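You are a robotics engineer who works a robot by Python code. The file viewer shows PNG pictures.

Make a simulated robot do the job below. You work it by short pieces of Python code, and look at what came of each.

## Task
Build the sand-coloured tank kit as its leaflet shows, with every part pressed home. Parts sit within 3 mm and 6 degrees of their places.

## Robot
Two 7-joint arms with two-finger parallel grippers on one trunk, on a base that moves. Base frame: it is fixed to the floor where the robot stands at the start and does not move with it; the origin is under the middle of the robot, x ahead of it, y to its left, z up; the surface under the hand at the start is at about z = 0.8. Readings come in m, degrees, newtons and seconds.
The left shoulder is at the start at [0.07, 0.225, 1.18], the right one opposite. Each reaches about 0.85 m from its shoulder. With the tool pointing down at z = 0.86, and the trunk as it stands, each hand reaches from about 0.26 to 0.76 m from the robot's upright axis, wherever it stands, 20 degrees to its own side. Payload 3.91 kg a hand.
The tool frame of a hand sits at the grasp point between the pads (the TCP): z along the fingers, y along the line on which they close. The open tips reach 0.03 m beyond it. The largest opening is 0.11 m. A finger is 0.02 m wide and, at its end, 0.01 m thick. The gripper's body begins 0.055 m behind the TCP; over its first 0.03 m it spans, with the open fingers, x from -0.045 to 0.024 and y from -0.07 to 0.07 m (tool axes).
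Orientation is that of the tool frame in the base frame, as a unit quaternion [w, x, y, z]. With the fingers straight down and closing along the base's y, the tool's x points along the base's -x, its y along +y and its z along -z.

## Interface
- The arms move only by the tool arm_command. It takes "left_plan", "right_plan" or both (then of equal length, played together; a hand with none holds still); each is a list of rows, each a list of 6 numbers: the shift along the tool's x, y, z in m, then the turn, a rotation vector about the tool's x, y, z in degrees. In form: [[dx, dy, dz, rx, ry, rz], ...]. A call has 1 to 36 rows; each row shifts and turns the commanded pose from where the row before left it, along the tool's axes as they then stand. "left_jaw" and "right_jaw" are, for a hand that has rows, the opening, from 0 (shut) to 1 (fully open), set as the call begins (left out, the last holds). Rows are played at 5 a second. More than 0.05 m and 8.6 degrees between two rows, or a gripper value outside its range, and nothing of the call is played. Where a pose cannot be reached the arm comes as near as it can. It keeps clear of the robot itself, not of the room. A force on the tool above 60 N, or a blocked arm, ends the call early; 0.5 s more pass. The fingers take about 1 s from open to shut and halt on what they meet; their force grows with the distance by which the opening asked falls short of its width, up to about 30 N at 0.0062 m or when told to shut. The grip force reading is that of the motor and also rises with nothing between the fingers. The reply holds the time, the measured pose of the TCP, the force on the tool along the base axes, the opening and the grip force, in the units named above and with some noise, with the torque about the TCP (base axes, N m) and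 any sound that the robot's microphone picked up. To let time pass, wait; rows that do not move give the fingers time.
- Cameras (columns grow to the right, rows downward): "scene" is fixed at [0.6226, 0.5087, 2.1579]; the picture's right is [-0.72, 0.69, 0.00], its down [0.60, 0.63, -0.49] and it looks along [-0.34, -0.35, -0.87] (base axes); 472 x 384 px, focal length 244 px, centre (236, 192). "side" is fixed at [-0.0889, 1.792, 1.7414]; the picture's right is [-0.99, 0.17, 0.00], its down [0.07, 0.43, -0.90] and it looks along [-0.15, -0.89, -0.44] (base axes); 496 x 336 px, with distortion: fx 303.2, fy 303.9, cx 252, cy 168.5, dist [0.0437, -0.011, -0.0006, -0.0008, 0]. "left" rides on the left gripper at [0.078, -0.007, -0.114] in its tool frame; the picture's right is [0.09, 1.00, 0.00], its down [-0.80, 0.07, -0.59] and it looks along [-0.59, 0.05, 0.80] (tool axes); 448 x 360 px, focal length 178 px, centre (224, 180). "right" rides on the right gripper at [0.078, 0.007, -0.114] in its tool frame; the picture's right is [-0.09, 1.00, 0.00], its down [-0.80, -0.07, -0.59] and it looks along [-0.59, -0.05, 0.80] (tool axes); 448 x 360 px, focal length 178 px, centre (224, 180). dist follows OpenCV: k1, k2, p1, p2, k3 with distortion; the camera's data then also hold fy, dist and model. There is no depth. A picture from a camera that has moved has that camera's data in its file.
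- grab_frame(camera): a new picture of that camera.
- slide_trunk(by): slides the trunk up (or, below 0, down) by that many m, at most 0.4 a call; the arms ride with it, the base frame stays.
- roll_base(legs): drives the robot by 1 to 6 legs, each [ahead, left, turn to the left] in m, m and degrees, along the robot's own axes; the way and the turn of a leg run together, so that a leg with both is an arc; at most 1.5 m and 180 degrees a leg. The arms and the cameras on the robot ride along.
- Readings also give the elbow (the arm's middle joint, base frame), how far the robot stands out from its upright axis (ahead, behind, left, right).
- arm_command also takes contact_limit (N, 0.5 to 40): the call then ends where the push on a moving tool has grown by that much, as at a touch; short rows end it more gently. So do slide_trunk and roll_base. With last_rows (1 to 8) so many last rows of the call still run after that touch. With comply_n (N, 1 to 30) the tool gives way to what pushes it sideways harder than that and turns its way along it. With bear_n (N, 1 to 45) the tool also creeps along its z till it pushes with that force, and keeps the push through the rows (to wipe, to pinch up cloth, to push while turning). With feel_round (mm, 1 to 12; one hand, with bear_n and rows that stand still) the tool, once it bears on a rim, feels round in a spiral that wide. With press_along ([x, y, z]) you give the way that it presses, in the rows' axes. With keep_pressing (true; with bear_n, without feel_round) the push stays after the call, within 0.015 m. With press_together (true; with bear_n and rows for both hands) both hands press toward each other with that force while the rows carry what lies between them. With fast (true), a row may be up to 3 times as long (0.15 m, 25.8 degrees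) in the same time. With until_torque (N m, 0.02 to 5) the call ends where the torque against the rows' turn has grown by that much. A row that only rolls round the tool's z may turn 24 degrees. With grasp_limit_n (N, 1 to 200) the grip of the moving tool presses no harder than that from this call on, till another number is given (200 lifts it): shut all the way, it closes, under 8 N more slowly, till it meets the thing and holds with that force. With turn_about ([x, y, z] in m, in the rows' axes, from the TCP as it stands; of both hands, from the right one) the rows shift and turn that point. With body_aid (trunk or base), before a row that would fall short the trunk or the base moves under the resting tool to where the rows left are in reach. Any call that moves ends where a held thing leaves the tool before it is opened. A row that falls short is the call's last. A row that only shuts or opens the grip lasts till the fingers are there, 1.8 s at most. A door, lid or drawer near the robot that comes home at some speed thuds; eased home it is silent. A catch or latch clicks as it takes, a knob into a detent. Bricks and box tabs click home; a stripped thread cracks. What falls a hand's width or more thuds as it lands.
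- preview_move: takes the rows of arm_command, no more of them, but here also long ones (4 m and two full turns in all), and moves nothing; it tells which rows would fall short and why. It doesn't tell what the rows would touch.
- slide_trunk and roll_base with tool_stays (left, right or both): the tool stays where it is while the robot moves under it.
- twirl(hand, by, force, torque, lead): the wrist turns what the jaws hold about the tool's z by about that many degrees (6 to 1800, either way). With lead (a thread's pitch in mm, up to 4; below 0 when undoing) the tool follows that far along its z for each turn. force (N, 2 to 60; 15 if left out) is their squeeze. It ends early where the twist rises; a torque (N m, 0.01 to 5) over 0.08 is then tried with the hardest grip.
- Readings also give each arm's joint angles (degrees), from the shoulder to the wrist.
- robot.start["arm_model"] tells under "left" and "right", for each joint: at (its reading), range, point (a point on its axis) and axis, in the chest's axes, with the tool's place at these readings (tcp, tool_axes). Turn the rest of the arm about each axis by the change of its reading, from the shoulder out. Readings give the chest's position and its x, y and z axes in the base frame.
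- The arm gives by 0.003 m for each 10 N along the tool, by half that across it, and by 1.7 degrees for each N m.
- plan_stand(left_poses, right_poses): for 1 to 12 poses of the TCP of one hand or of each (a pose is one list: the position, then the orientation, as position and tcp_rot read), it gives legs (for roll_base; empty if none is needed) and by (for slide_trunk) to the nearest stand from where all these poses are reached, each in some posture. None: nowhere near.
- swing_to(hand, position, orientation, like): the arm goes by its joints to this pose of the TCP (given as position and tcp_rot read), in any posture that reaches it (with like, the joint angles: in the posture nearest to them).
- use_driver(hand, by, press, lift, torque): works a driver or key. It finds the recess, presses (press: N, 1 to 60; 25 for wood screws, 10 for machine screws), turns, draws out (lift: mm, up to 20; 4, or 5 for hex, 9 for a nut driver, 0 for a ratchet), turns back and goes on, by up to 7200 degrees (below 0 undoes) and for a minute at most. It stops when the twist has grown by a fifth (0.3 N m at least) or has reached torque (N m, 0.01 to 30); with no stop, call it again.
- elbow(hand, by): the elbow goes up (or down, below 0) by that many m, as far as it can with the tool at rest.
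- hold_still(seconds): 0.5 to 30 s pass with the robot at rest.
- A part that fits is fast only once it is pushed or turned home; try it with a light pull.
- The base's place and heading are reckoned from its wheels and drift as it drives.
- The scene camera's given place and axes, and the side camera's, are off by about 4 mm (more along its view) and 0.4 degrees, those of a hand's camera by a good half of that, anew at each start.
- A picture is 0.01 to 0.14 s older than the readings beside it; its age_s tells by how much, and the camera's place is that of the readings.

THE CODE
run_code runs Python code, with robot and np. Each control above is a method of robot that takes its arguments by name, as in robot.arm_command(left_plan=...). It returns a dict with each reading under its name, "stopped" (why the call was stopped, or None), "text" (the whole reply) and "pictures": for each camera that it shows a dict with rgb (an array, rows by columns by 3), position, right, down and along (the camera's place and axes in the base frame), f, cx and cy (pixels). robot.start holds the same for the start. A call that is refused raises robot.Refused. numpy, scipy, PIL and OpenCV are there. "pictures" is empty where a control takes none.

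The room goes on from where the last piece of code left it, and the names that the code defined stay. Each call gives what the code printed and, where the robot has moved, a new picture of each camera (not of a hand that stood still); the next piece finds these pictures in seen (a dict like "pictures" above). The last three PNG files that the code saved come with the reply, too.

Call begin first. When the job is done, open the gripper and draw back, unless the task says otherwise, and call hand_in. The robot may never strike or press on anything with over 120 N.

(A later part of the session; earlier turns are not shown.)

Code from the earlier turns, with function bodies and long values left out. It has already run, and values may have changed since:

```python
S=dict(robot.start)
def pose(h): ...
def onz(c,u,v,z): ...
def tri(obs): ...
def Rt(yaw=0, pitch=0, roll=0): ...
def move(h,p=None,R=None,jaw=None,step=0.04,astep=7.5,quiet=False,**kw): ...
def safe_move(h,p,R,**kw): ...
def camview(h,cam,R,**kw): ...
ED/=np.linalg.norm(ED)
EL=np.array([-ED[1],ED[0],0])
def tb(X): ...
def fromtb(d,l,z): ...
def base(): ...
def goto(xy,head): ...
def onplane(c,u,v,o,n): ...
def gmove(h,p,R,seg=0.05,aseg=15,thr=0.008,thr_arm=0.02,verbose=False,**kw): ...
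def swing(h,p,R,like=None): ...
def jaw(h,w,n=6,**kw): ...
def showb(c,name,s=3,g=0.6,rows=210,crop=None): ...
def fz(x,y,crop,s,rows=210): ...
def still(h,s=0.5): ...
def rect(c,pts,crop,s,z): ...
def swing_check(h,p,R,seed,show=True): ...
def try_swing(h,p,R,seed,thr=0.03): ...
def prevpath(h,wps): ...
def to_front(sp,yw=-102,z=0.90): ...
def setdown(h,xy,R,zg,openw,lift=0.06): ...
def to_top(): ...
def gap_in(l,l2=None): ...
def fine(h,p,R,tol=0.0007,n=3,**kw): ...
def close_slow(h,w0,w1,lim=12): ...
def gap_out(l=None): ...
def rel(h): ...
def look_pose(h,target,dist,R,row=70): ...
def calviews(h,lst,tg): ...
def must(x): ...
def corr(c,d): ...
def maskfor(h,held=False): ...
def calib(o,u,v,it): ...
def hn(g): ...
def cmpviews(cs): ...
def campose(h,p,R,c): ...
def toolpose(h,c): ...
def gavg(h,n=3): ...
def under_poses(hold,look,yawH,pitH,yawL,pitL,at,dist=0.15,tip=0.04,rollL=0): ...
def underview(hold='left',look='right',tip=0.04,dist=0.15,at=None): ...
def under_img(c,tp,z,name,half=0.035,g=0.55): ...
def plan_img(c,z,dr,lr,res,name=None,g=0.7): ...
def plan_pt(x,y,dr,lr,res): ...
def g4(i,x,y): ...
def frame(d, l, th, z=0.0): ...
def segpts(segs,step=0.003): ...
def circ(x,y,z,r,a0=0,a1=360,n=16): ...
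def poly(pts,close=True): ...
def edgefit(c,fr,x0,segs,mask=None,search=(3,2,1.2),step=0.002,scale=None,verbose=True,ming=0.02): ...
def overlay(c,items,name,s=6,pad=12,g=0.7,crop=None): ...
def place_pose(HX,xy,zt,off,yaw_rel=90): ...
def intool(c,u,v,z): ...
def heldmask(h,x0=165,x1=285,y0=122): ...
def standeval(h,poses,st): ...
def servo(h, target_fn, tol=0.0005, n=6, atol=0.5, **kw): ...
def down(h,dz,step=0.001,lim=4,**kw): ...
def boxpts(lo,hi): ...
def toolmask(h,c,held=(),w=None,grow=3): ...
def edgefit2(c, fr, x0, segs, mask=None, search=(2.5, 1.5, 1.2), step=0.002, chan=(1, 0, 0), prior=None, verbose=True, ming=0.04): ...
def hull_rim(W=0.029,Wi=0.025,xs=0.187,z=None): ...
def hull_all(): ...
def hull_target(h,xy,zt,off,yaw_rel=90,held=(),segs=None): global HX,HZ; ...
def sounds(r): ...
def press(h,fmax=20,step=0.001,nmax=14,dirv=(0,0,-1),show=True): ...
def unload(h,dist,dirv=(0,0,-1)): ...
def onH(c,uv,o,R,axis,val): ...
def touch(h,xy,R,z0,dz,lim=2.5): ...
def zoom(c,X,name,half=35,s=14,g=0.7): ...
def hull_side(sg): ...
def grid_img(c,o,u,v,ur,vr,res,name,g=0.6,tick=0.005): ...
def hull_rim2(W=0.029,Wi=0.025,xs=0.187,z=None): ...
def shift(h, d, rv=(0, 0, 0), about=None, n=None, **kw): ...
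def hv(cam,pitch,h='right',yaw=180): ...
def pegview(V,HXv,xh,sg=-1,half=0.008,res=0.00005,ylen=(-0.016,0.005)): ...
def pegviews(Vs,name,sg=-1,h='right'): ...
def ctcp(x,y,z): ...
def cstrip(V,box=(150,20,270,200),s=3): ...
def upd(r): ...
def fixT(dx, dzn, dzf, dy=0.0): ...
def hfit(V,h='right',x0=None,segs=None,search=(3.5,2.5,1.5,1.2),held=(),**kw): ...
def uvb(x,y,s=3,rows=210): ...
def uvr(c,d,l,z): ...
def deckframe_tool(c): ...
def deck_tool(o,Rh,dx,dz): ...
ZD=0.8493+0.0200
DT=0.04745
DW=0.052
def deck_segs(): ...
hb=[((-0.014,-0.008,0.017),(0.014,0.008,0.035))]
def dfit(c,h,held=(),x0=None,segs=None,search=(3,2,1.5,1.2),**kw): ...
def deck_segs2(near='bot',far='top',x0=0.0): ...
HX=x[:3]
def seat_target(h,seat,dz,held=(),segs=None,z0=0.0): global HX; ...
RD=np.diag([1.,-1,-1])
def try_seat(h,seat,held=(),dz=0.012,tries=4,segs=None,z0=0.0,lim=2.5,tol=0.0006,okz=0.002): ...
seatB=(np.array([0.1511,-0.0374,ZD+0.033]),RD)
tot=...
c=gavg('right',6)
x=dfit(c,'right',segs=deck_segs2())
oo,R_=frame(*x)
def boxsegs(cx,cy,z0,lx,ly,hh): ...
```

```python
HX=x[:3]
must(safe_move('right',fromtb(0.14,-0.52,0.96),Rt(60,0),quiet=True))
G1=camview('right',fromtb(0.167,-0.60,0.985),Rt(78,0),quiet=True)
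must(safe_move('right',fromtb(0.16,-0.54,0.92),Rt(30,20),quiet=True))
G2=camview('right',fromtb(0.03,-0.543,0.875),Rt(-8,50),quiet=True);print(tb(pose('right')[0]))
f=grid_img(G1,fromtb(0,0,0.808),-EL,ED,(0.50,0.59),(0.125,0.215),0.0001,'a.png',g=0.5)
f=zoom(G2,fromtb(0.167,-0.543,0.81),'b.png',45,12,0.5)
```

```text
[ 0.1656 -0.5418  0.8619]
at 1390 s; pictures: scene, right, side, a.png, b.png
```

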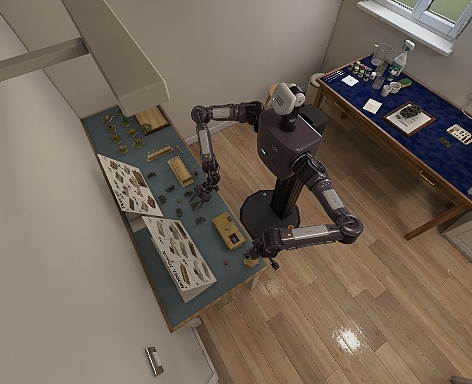

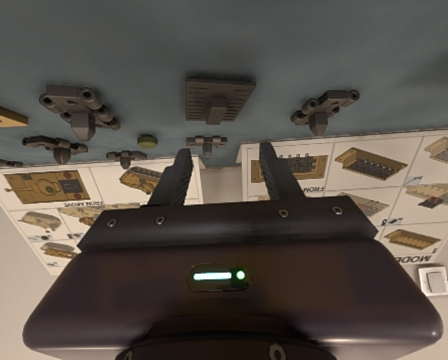

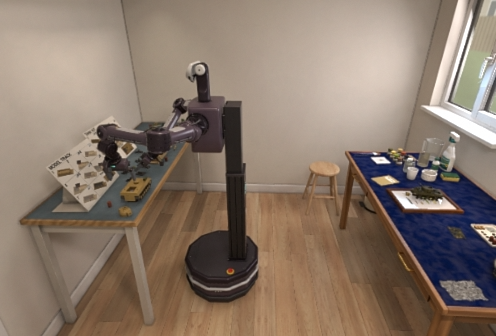

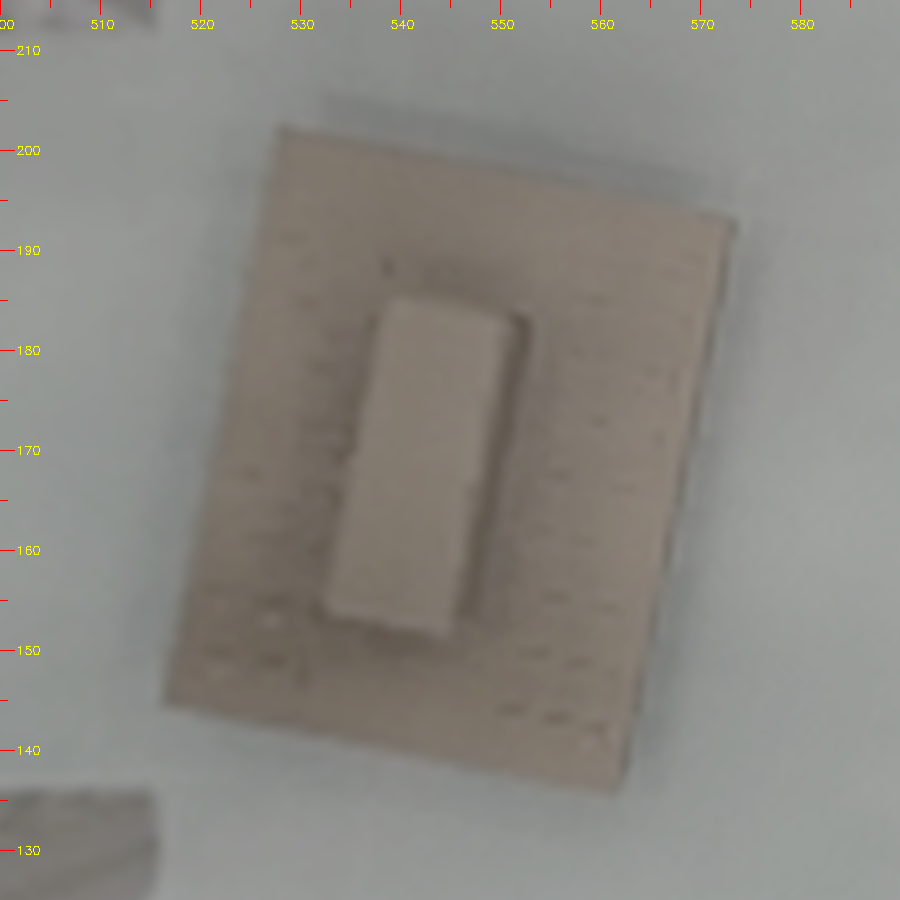

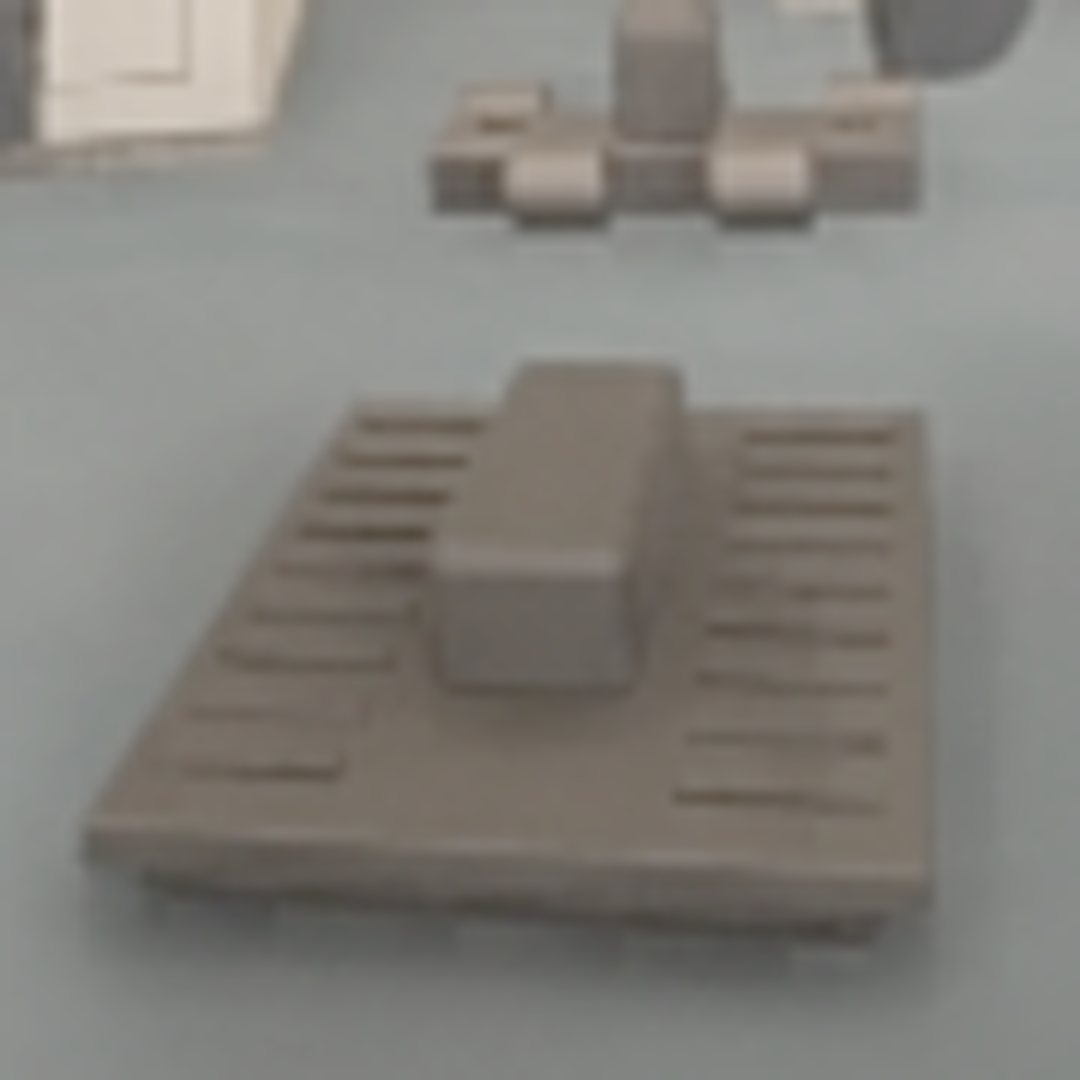

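```python
for n,a,b in (('plate nl',(80,826),(0.1446,-0.5164)),('plate nr',(932,876),(0.1357,-0.562)),('plate fr',(928,408),(0.1932,-0.5735)),('handle nl',(432,548),(0.1538,-0.5323)),('handle fr',(680,364),(0.183,-0.5505))):
    X,e=tri([(G2,*f(*a)),(G1,*uvr(G1,*b,0.808))]);print(n,tb(X),e)
for a in ((82,862),(932,915)): print('plate bottom',tb(onplane(G2,*f(*a),fromtb(0.1446,-0.5164,0.8),ED*np.cos(np.radians(11.4))-EL*np.sin(np.radians(11.4)))))
for a in ((150,897),(875,945)): print('plug bottom',tb(onz(G2,*f(*a),0.8)))
must(safe_move('right',fromtb(0.14,-0.60,0.96),Rt(20,20),quiet=True))
must(safe_move('right',fromtb(0.08,-0.78,1.03),Rt(60,0),quiet=True))
R=Rt(-23.4,0);p=fromtb(0.169,-0.545,0.84)
print(prevpath('left',[(fromtb(0.13,-0.35,1.0),Rt(-60,0)),(p+[0,0,0.08],R),(p,R)])[:400])
```

```text
plate nl [ 0.1443 -0.5155  0.8054] [0.0003, 0.0003]
plate nr [ 0.1351 -0.5619  0.8055] [0.0005, 0.0005]
plate fr [ 0.1934 -0.5736  0.8063] [0.0003, 0.0003]
handle nl [ 0.1544 -0.5358  0.8157] [0.0005, 0.0005]
handle fr [ 0.1822 -0.5532  0.8156] [0.0006, 0.0006]
plate bottom [ 0.1448 -0.5155  0.8029]
plate bottom [ 0.1354 -0.5623  0.8031]
plug bottom [ 0.1456 -0.5191  0.8   ]
plug bottom [ 0.1377 -0.5595  0.8   ]
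left hand would fall short: row 2, 3 (row 2: the arm would meet the robot's body; short by 0.027 m and 5.0 degrees; no clear posture reaches the last pose from here; it does with the base 0.1 m ahead and 0.0 to the left; it does with the tool turned by [-6.0, -14.0, 0.0] degrees about the base axes; with body_aid the robot looks for a place from which the rows are in reach)
at 1393 s; pictures: scene, right, side
```

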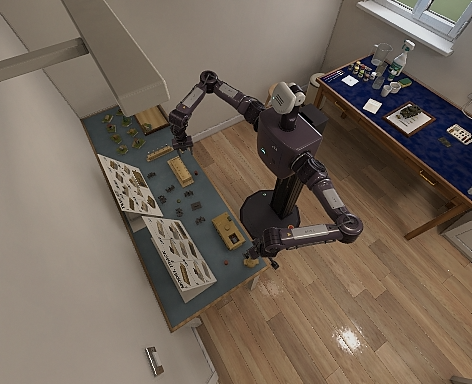

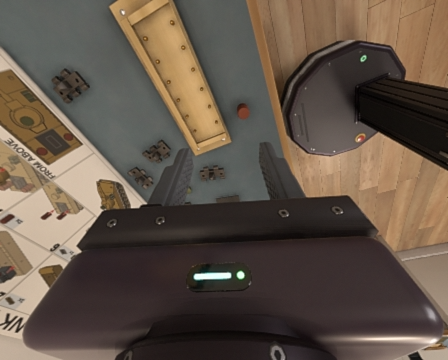

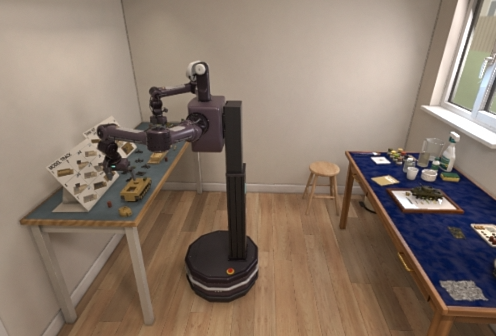

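```python
goto(fromtb(-0.31,-0.51,0),-12.2)
print(tb(pose('right')[0]),tb(pose('left')[0]))
R=Rt(-23.4,0);p=fromtb(0.169,-0.545,0.84)
print(prevpath('left',[(fromtb(0.13,-0.35,1.0),Rt(-60,0)),(p+[0,0,0.08],R),(p,R)])[:400])
must(safe_move('left',fromtb(0.13,-0.35,1.0),Rt(-60,0),quiet=True,jaw=0.04/0.11));must(safe_move('left',p+[0,0,0.04],R,quiet=True))
upd(robot.hold_still(seconds=0.5));c=gavg('left',4)
def rect_segs(lx,ly,z,cx=0,cy=0,bright_inside=True):
    P=[(cx-lx/2,cy-ly/2,z),(cx+lx/2,cy-ly/2,z),(cx+lx/2,cy+ly/2,z),(cx-lx/2,cy+ly/2,z)]
    return poly(P if bright_inside else P[::-1])
overlay(c,[(frame(0.169,-0.545,-11.4),rect_segs(0.0595,0.047,0.8058)+rect_segs(0.031,0.012,0.8157),(255,0,0))],'a.png',None,pad=25)
f=grid_img(c,fromtb(0,0,0.8058+0.002),-EL,ED,(0.50,0.59),(0.125,0.215),0.0001,'b.png',g=0.5);print(tb(c['tool'][0]))
```

```text
base [ -0.1203  -0.0198 -12.4   ] [-0.3103 -0.5132  0.8   ] None
left t 1395.3 p [0.3802, 0.2134, 1.0314] F [0.0, -0.1, 1.1] M [0.02, 0.01, -0.01] w 0.1101 gf 0.0 j [124.8, 74.9, -123.4, 105.3, -77.9, 25.6, 31.2] | stopped: None
right t 1395.3 p [0.2506, -0.476, 1.0284] F [0.5, -0.5, 0.3] M [0.04, -0.03, -0.02] w 0.0602 gf 0.2 j [124.0, 65.0, -124.0, 101.9, -84.2, 12.9, 51.2] | stopped: None
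[ 0.1474 -0.8823  1.0284] [ 0.1307 -0.181   1.0314]
every row is in reach
[ 0.1685 -0.5467  0.8793]
at 1400 s; pictures: scene, right, left, side, a.png, b.png
```

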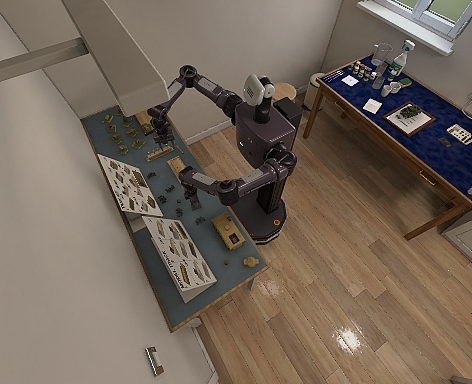

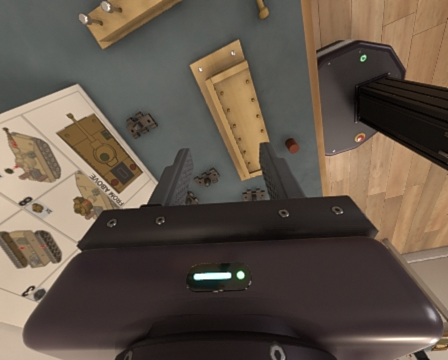

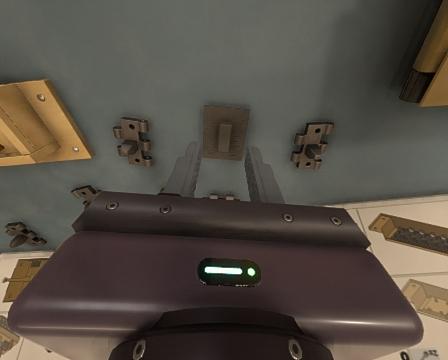

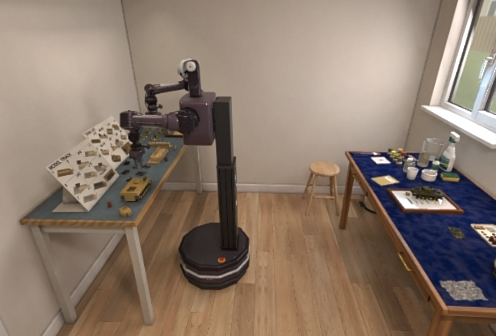

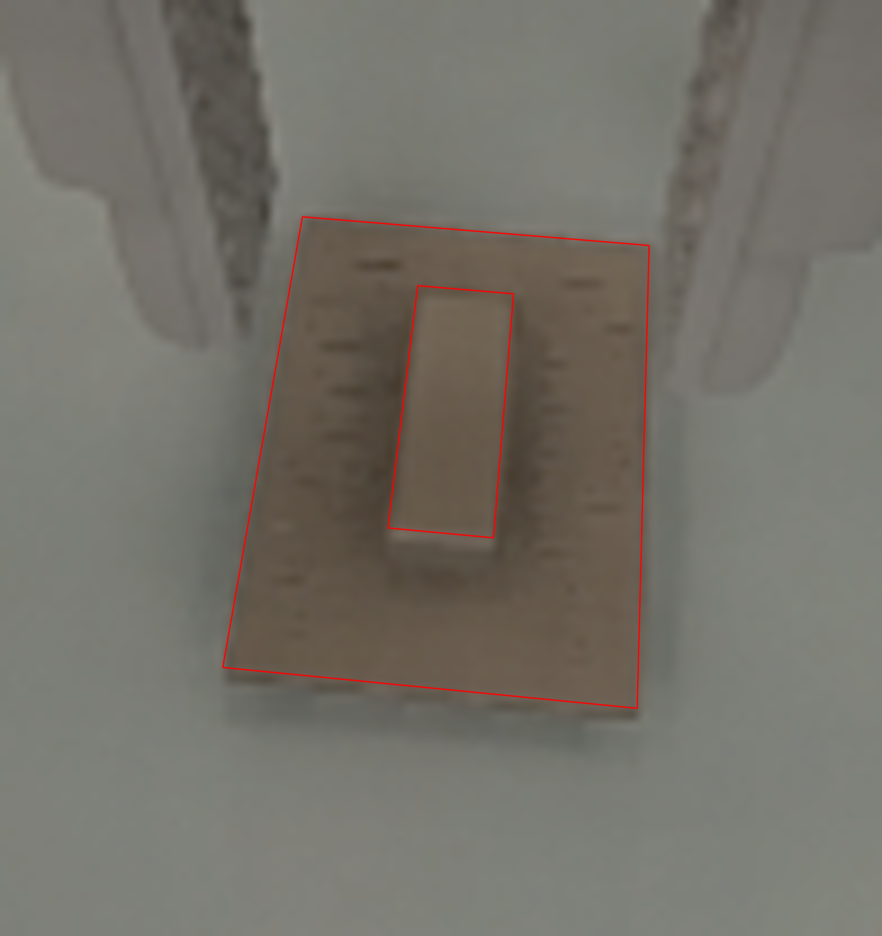

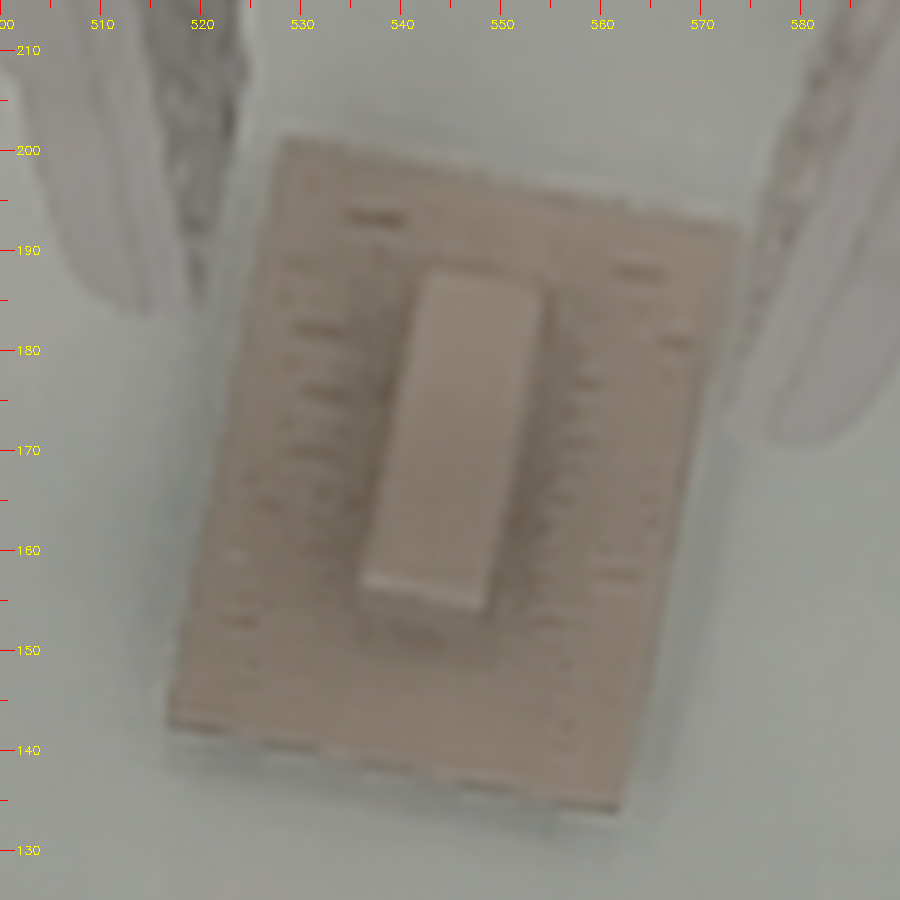

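```python
p=fromtb(0.168,-0.5448,0.846)
move('left',p,R,step=0.01,quiet=True,jaw=0.024/0.11);fine('left',p,R)
r=down('left',0.013,0.001,2.5);shift('left',[0,0,0.001])
jaw('left',0,9,grasp_limit_n=20);still('left',0.7);zg=pose('left')[0][2]
move('left',pose('left')[0]+[0,0,0.12],R,step=0.02,quiet=True)
o,Rh=frame(*HX);hd=np.degrees(np.arctan2(Rh[1,0],Rh[0,0]))
R=Rt(hd,0)
must(safe_move('left',o+Rh@[0.10,0,0.99],R,quiet=True,step=0.03))
upd(robot.hold_still(seconds=0.5));c=gavg('left',6);showb(c,'a.png')
p1,R1=c['tool'];zp=zg-0.8058;print(zp)
f=grid_img(c,p1+R1[:,2]*zp,R1[:,0],-R1[:,1],(-0.04,0.04),(-0.032,0.032),0.00008,'b.png',g=0.5)
```

```text
at [ 0.1671 -0.5438  0.8465] err [-0.7  1.2  0.5] [ 0.1 -0.  -0.1]
down -> [ 0.1675 -0.5454  0.8365] F [-0.6, 0.4, -0.1] M [0.02, 0.01, 0.02] w 0.0237 STOP []
left t 1409.1 p [0.3407, -0.1493, 0.8376] F [0.0, -0.4, 0.6] M [0.0, -0.02, 0.0] w 0.0122 gf 16.1 j [87.2, 0.6, -115.9, 73.7, -64.1, 4.0, 153.6] | stopped: None
   >> left joints allow a turn about the tool's z of: [350.0, -30.0]
  still left [ 0.1676 -0.544   0.8376] F [0.1, 0.5, 1.1] M [-0.01, 0.03, 0.0] w 0.0122
0.03180000000000005
at 1415 s; pictures: scene, left, side, a.png, b.png
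```

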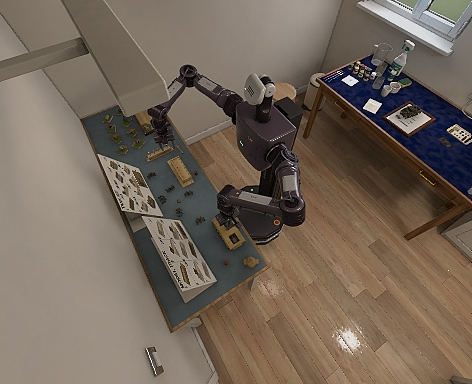

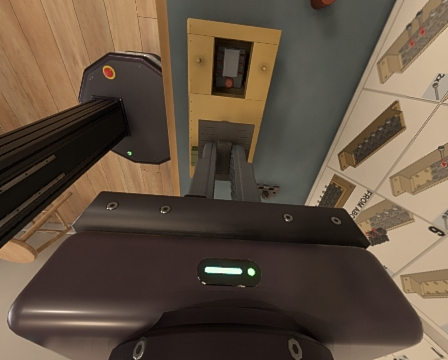

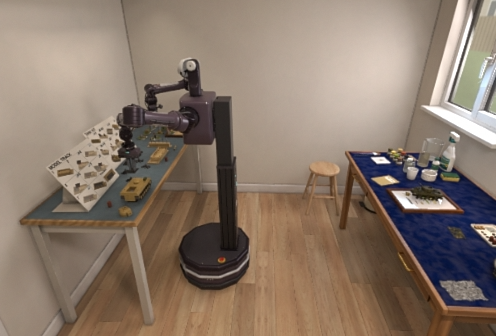

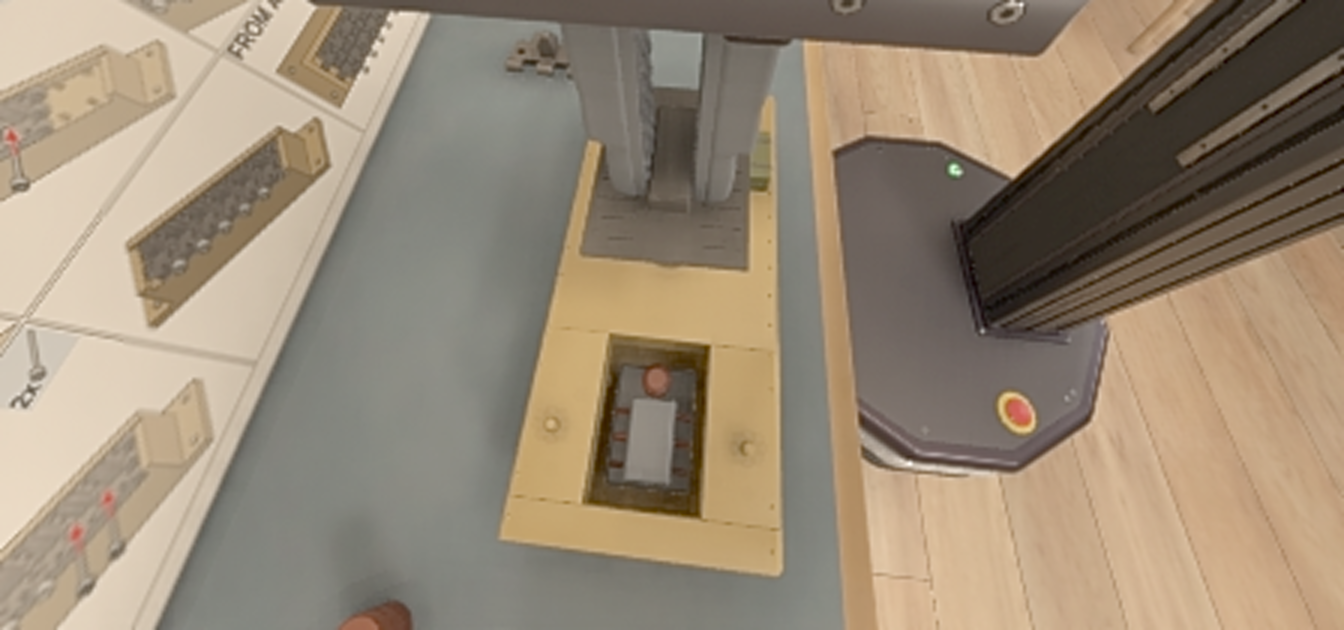

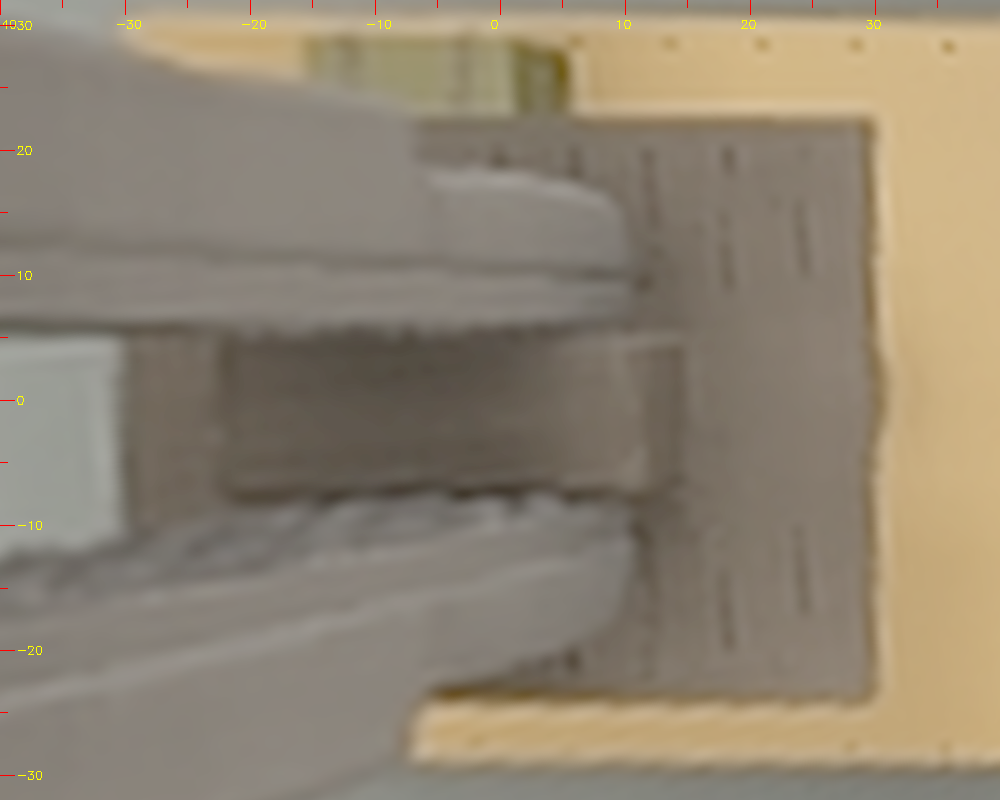

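```python
hg=[((-0.031,-0.0245,0.021),(0.031,0.0245,0.038))]
x=dfit(c,'left',hg,search=(5,3,2,1.2));HX=x[:3]
RU=np.diag([-1.,1,-1])
seatG=(np.array([0.03945,-0.00065,ZD+0.0346]),RU)
oo,R_=frame(*x)
must(safe_move('left',oo+R_@seatG[0]+[0,0,0.02],R_@RU,quiet=True,step=0.02))
c,ok=servo('left',seat_target('left',seatG,0.012,hg,deck_segs(),0.001),tol=0.0006,n=6,contact_limit=3)
oo,R_=frame(*c['hx']);overlay(c,[((oo,R_),deck_segs(),(255,0,0))],'a.png',6,crop=(140,60,310,210))
```

```text
fit [  0.0939  -0.1813 -90.9082   0.003 ] n 313 / 373 rms px 0.3
fit [  0.0957  -0.1823 -90.9302  -0.0001] n 165 / 373 rms px 0.15
   servo err mm [-0.7 -0.6 12.1] deg [0.37 0.09 0.01]
fit [  0.0953  -0.1827 -90.9211  -0.0002] n 142 / 373 rms px 0.12
   servo err mm [ 0.9 -0.1 -0.1] deg [ 0.15 -0.06 -0.38]
fit [  0.0953  -0.1819 -90.8997  -0.0001] n 140 / 373 rms px 0.14
   servo err mm [ 0.5 -0.5  0.3] deg [-0.01 -0.09  0.11]
fit [  0.0953  -0.1819 -90.877   -0.0001] n 140 / 373 rms px 0.13
   servo err mm [ 0.5 -0.5  0.4] deg [-0.01 -0.09  0.08]
fit [  0.0951  -0.1829 -90.8653  -0.0003] n 142 / 373 rms px 0.14
   servo err mm [-0.3  0.2 -0.3] deg [ 0.   -0.04  0.07]
at 1421 s; pictures: scene, left, side, a.png
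```

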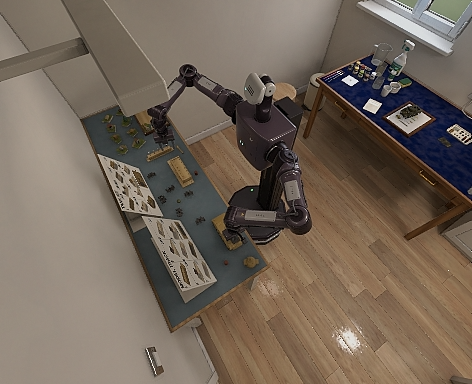

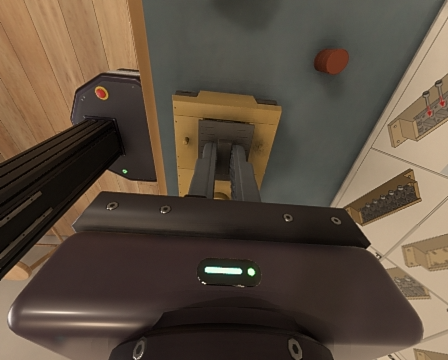

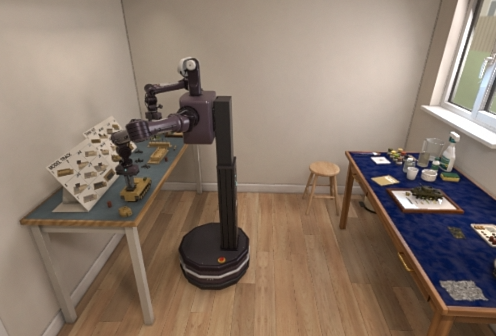

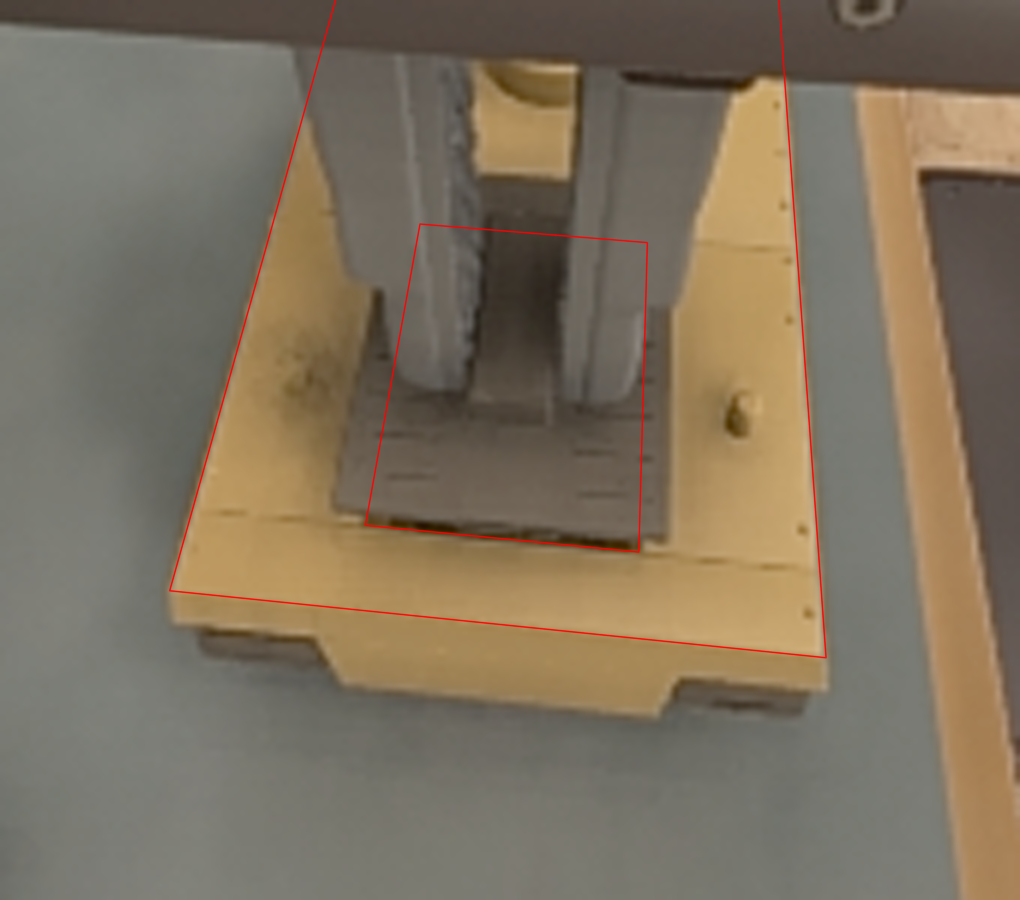

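```python
def deck_segs3(near='top',far='top',opening=True):
    z=ZD;zb=0.8493;s=[]
    s+=[((0.1676,DT,z),(0,DT,z))] if far=='top' else [((0.2,DW,zb),(0,DW,zb))]
    s+=[((0,-DT,z),(0.1676,-DT,z))] if near=='top' else [((0,-DW,zb),(0.2,-DW,zb))]
    s+=[((0,DW,zb),(0,0.032,zb)),((0,-0.032,zb),(0,-DW,zb))]*3+[((0,0.027,0.8148),(0,-0.027,0.8148))]*2
    if opening: s+=poly([(0.01225,-0.0207,z),(0.01225,0.0207,z),(0.0677,0.0207,z),(0.0677,-0.0207,z)])
    return s
x=dfit(c,'left',hg,segs=deck_segs3(),x0=c['hx']);x=dfit(c,'left',hg,segs=deck_segs3(opening=False),x0=c['hx'])
print(try_seat('left',seatG,hg,dz=0.006,tries=3,segs=deck_segs3(opening=False),okz=0.0015))
c=gavg('left');x=dfit(c,'left',hg,segs=deck_segs3(opening=False));oo,R_=frame(*x);overlay(c,[((oo,R_),deck_segs3(),(255,0,0))],'a.png',6,crop=(140,60,310,210))
```

```text
fit [  0.0952  -0.1829 -90.9504  -0.0003] n 202 / 368 rms px 0.13
fit [  0.0952  -0.1829 -90.9504  -0.0003] n 202 / 274 rms px 0.13
fit [  0.0952  -0.1828 -90.9609  -0.0003] n 202 / 274 rms px 0.13
   servo err mm [-0.3  0.2  5.8] deg [ 0.   -0.04  0.17]
fit [  0.0946  -0.1821 -91.0363  -0.0004] n 199 / 274 rms px 0.13
   servo err mm [ 0.2 -0.7  0.3] deg [-0.08  0.01 -0.36]
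fit [  0.0957  -0.1828 -90.9371  -0.0005] n 202 / 274 rms px 0.13
   servo err mm [0.2 0.4 0.7] deg [ 0.   -0.05 -0.32]
down -> [ 0.0942 -0.2226  0.9025] F [0.3, 0.9, 1.7] M [0.0, -0.02, -0.03] w 0.0122 STOP []
fit [  0.0943  -0.1835 -90.8198   0.    ] n 198 / 274 rms px 0.13
  -> off seat mm [ 0.4  0.1 -0.2]
True
fit [  0.0943  -0.1835 -90.8256   0.    ] n 198 / 274 rms px 0.13
at 1426 s; pictures: scene, left, side, a.png
```

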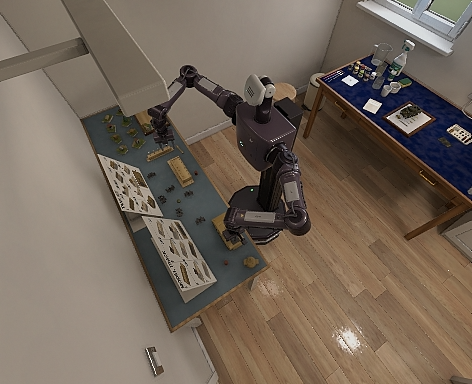

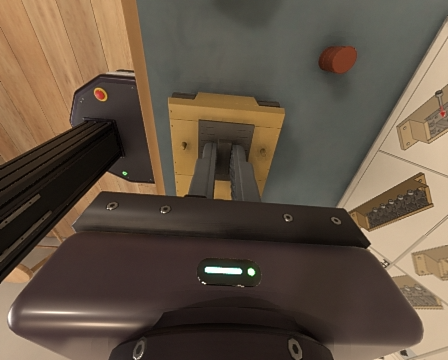

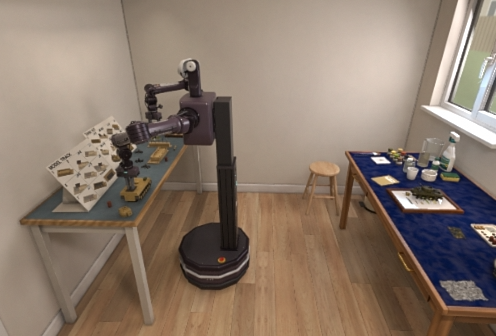

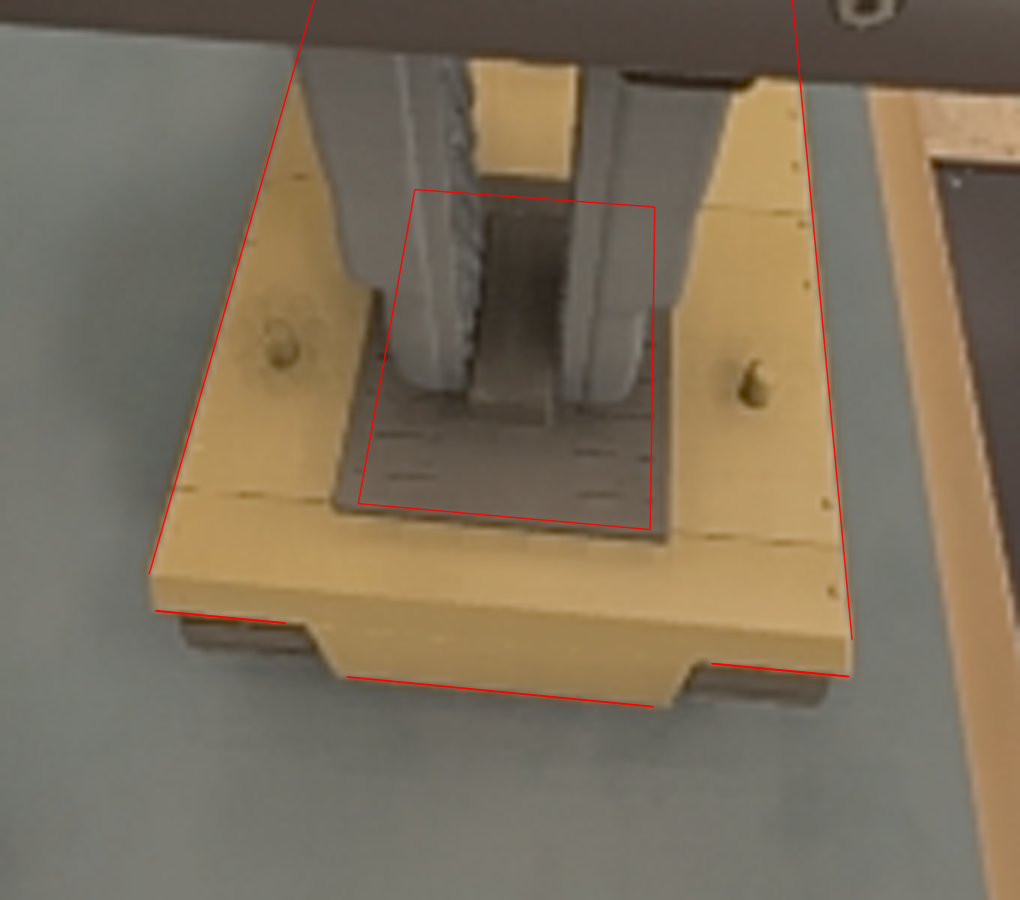

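```python
tot=press('left',14,0.0012,8);unload('left',tot)
jaw('left',0.022,5)
move('left',pose('left')[0]+[0,0,0.03],pose('left')[1],step=0.01,quiet=True)
jaw('left',0.05,3)
HX=x[:3];o,Rh=frame(*HX);hd=np.degrees(np.arctan2(Rh[1,0],Rh[0,0]))
K=camview('left',o+Rh@[0.0,0.0,1.035],Rt(hd,0),quiet=True);K=gavg('left',8)
x=dfit(K,'left',segs=deck_segs()[:3]);oo,R_=frame(*x)
f=grid_img(K,oo+[0,0,ZD],R_[:,0],R_[:,1],(-0.005,0.085),(-0.055,0.055),0.0001,'a.png');print(R_.T@(K['position']-oo))
A1=camview('left',fromtb(0.19,-0.08,1.0),Rt(-102,0),quiet=True)
f=grid_img(A1,fromtb(0,0,0.834+0.002),-EL,ED,(0.11,0.18),(0.155,0.225),0.00008,'b.png',g=0.5)
```

```text
[ 0.094  -0.2229  0.9025] F [1.4, 1.3, 2.1] M [0.01, -0.03, 0.02] w 0.0122 []
   [ 0.0939 -0.2229  0.9024] F [1.0, 0.5, 6.2] M [-0.04, 0.01, 0.03] w 0.0122 []
   [ 0.094  -0.2229  0.9024] F [-1.0, 1.4, 9.5] M [-0.01, 0.03, 0.01] w 0.0122 []
   [ 0.0943 -0.223   0.9023] F [-1.4, 3.0, 13.8] M [0.02, 0.04, -0.03] w 0.0122 []
   [ 0.0943 -0.2231  0.9023] F [-1.6, 2.4, 13.8] M [-0.05, 0.05, 0.03] w 0.0122 []
   [ 0.0932 -0.2222  0.9025] F [-2.5, 0.4, 18.4] M [0.02, 0.05, -0.03] w 0.0122 []
  unloaded [ 0.0939 -0.2218  0.904 ] F [0.3, -0.4, 0.5] []
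left t 1434.4 p [0.3359, 0.1814, 0.9035] F [0.5, -0.3, 0.0] M [-0.01, 0.0, 0.0] w 0.022 gf 0.1 j [105.6, 63.6, -124.8, 115.6, -68.3, -2.7, 49.1] | stopped: None
   >> left joints allow a turn about the tool's z of: [220.0, -120.0]
left t 1436.8 p [0.3371, 0.1813, 0.9325] F [0.6, 0.6, 0.2] M [0.02, 0.02, 0.0] w 0.0502 gf 0.1 j [109.0, 65.2, -122.4, 117.6, -73.1, 0.0, 50.0] | stopped: None
   >> left joints allow a turn about the tool's z of: [220.0, -120.0]
fit [  0.095   -0.1825 -90.963   -0.0002] n 132 / 213 rms px 0.12
[ 0.0024 -0.0012  1.0384]
   **  heard: pop t 1438.9
at 1439 s; pictures: scene, left, side, a.png, b.png
```

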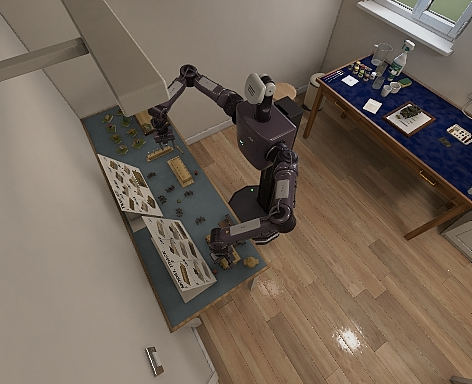

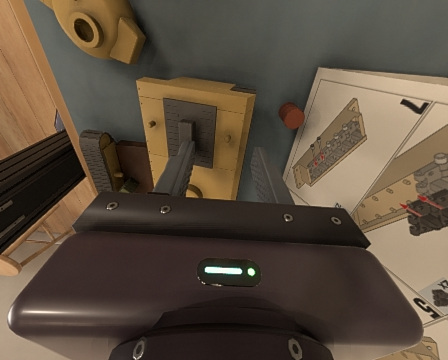

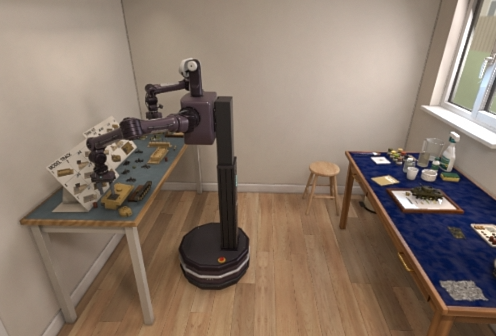

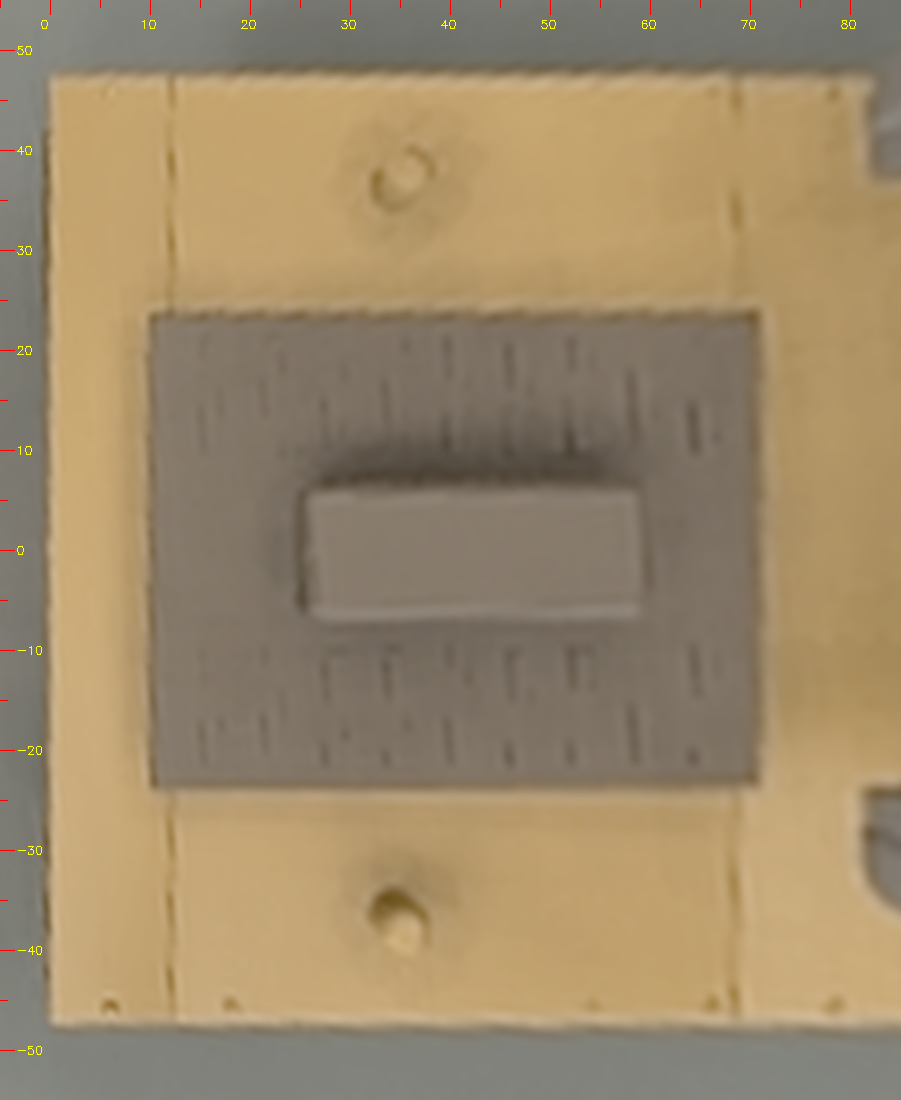

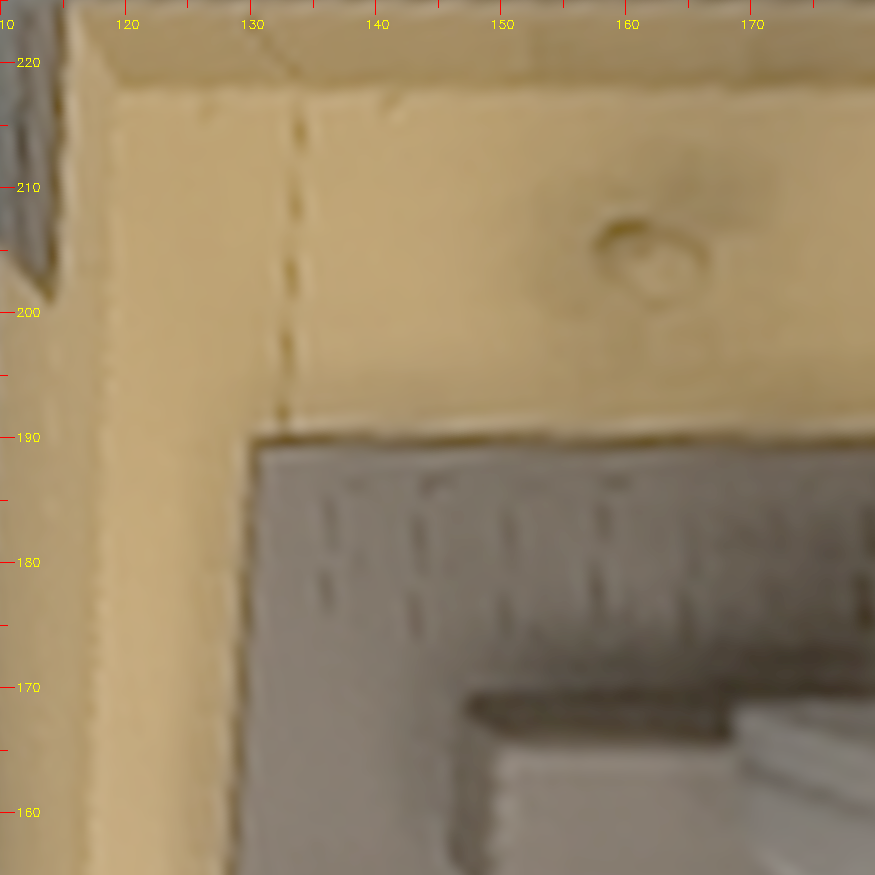

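```python
showb(A1,'a.png');still('left',1)
r=move('left',pose('left')[0]+[0,0,0.08],pose('left')[1],step=0.005,contact_limit=3)
upd(robot.hold_still(seconds=1))
c=gavg('left');showb(c,'b.png')
must(safe_move('left',fromtb(0.14,-0.22,1.02),Rt(-102,0),quiet=True,jaw=1))
upd(robot.hold_still(seconds=0.5));M1=gavg('left',5);showb(M1,'c.png')
```

```text
still left [ 0.1991 -0.1607  0.9002] F [-6.1, -4.4, 35.4] M [0.19, 1.19, 0.25] w 0.0512
left t 1441.1 p [0.4539, 0.2203, 0.9003] F [0.2, -0.1, 2.8] M [0.08, 0.1, -0.01] w 0.0502 gf 0.1 j [102.4, 52.3, -124.8, 85.0, -67.0, 10.9, 33.1] | stopped: stopped in row 3 (left hand): the force on the tool changed by as much as was asked; the commanded pose now lies on the row's line, as far along as the tool got
   >> left joints allow a turn about the tool's z of: [210.0, -140.0]
   >> stopped in row 3 (left hand): the force on the tool changed by as much as was asked; the commanded pose now lies on the row's line, as far along as the tool got
   err mm [  2.6   1.3 -79.9] deg [ 0.19  0.31 -0.  ]
at 1445 s; pictures: scene, left, side, a.png, b.png, c.png
```

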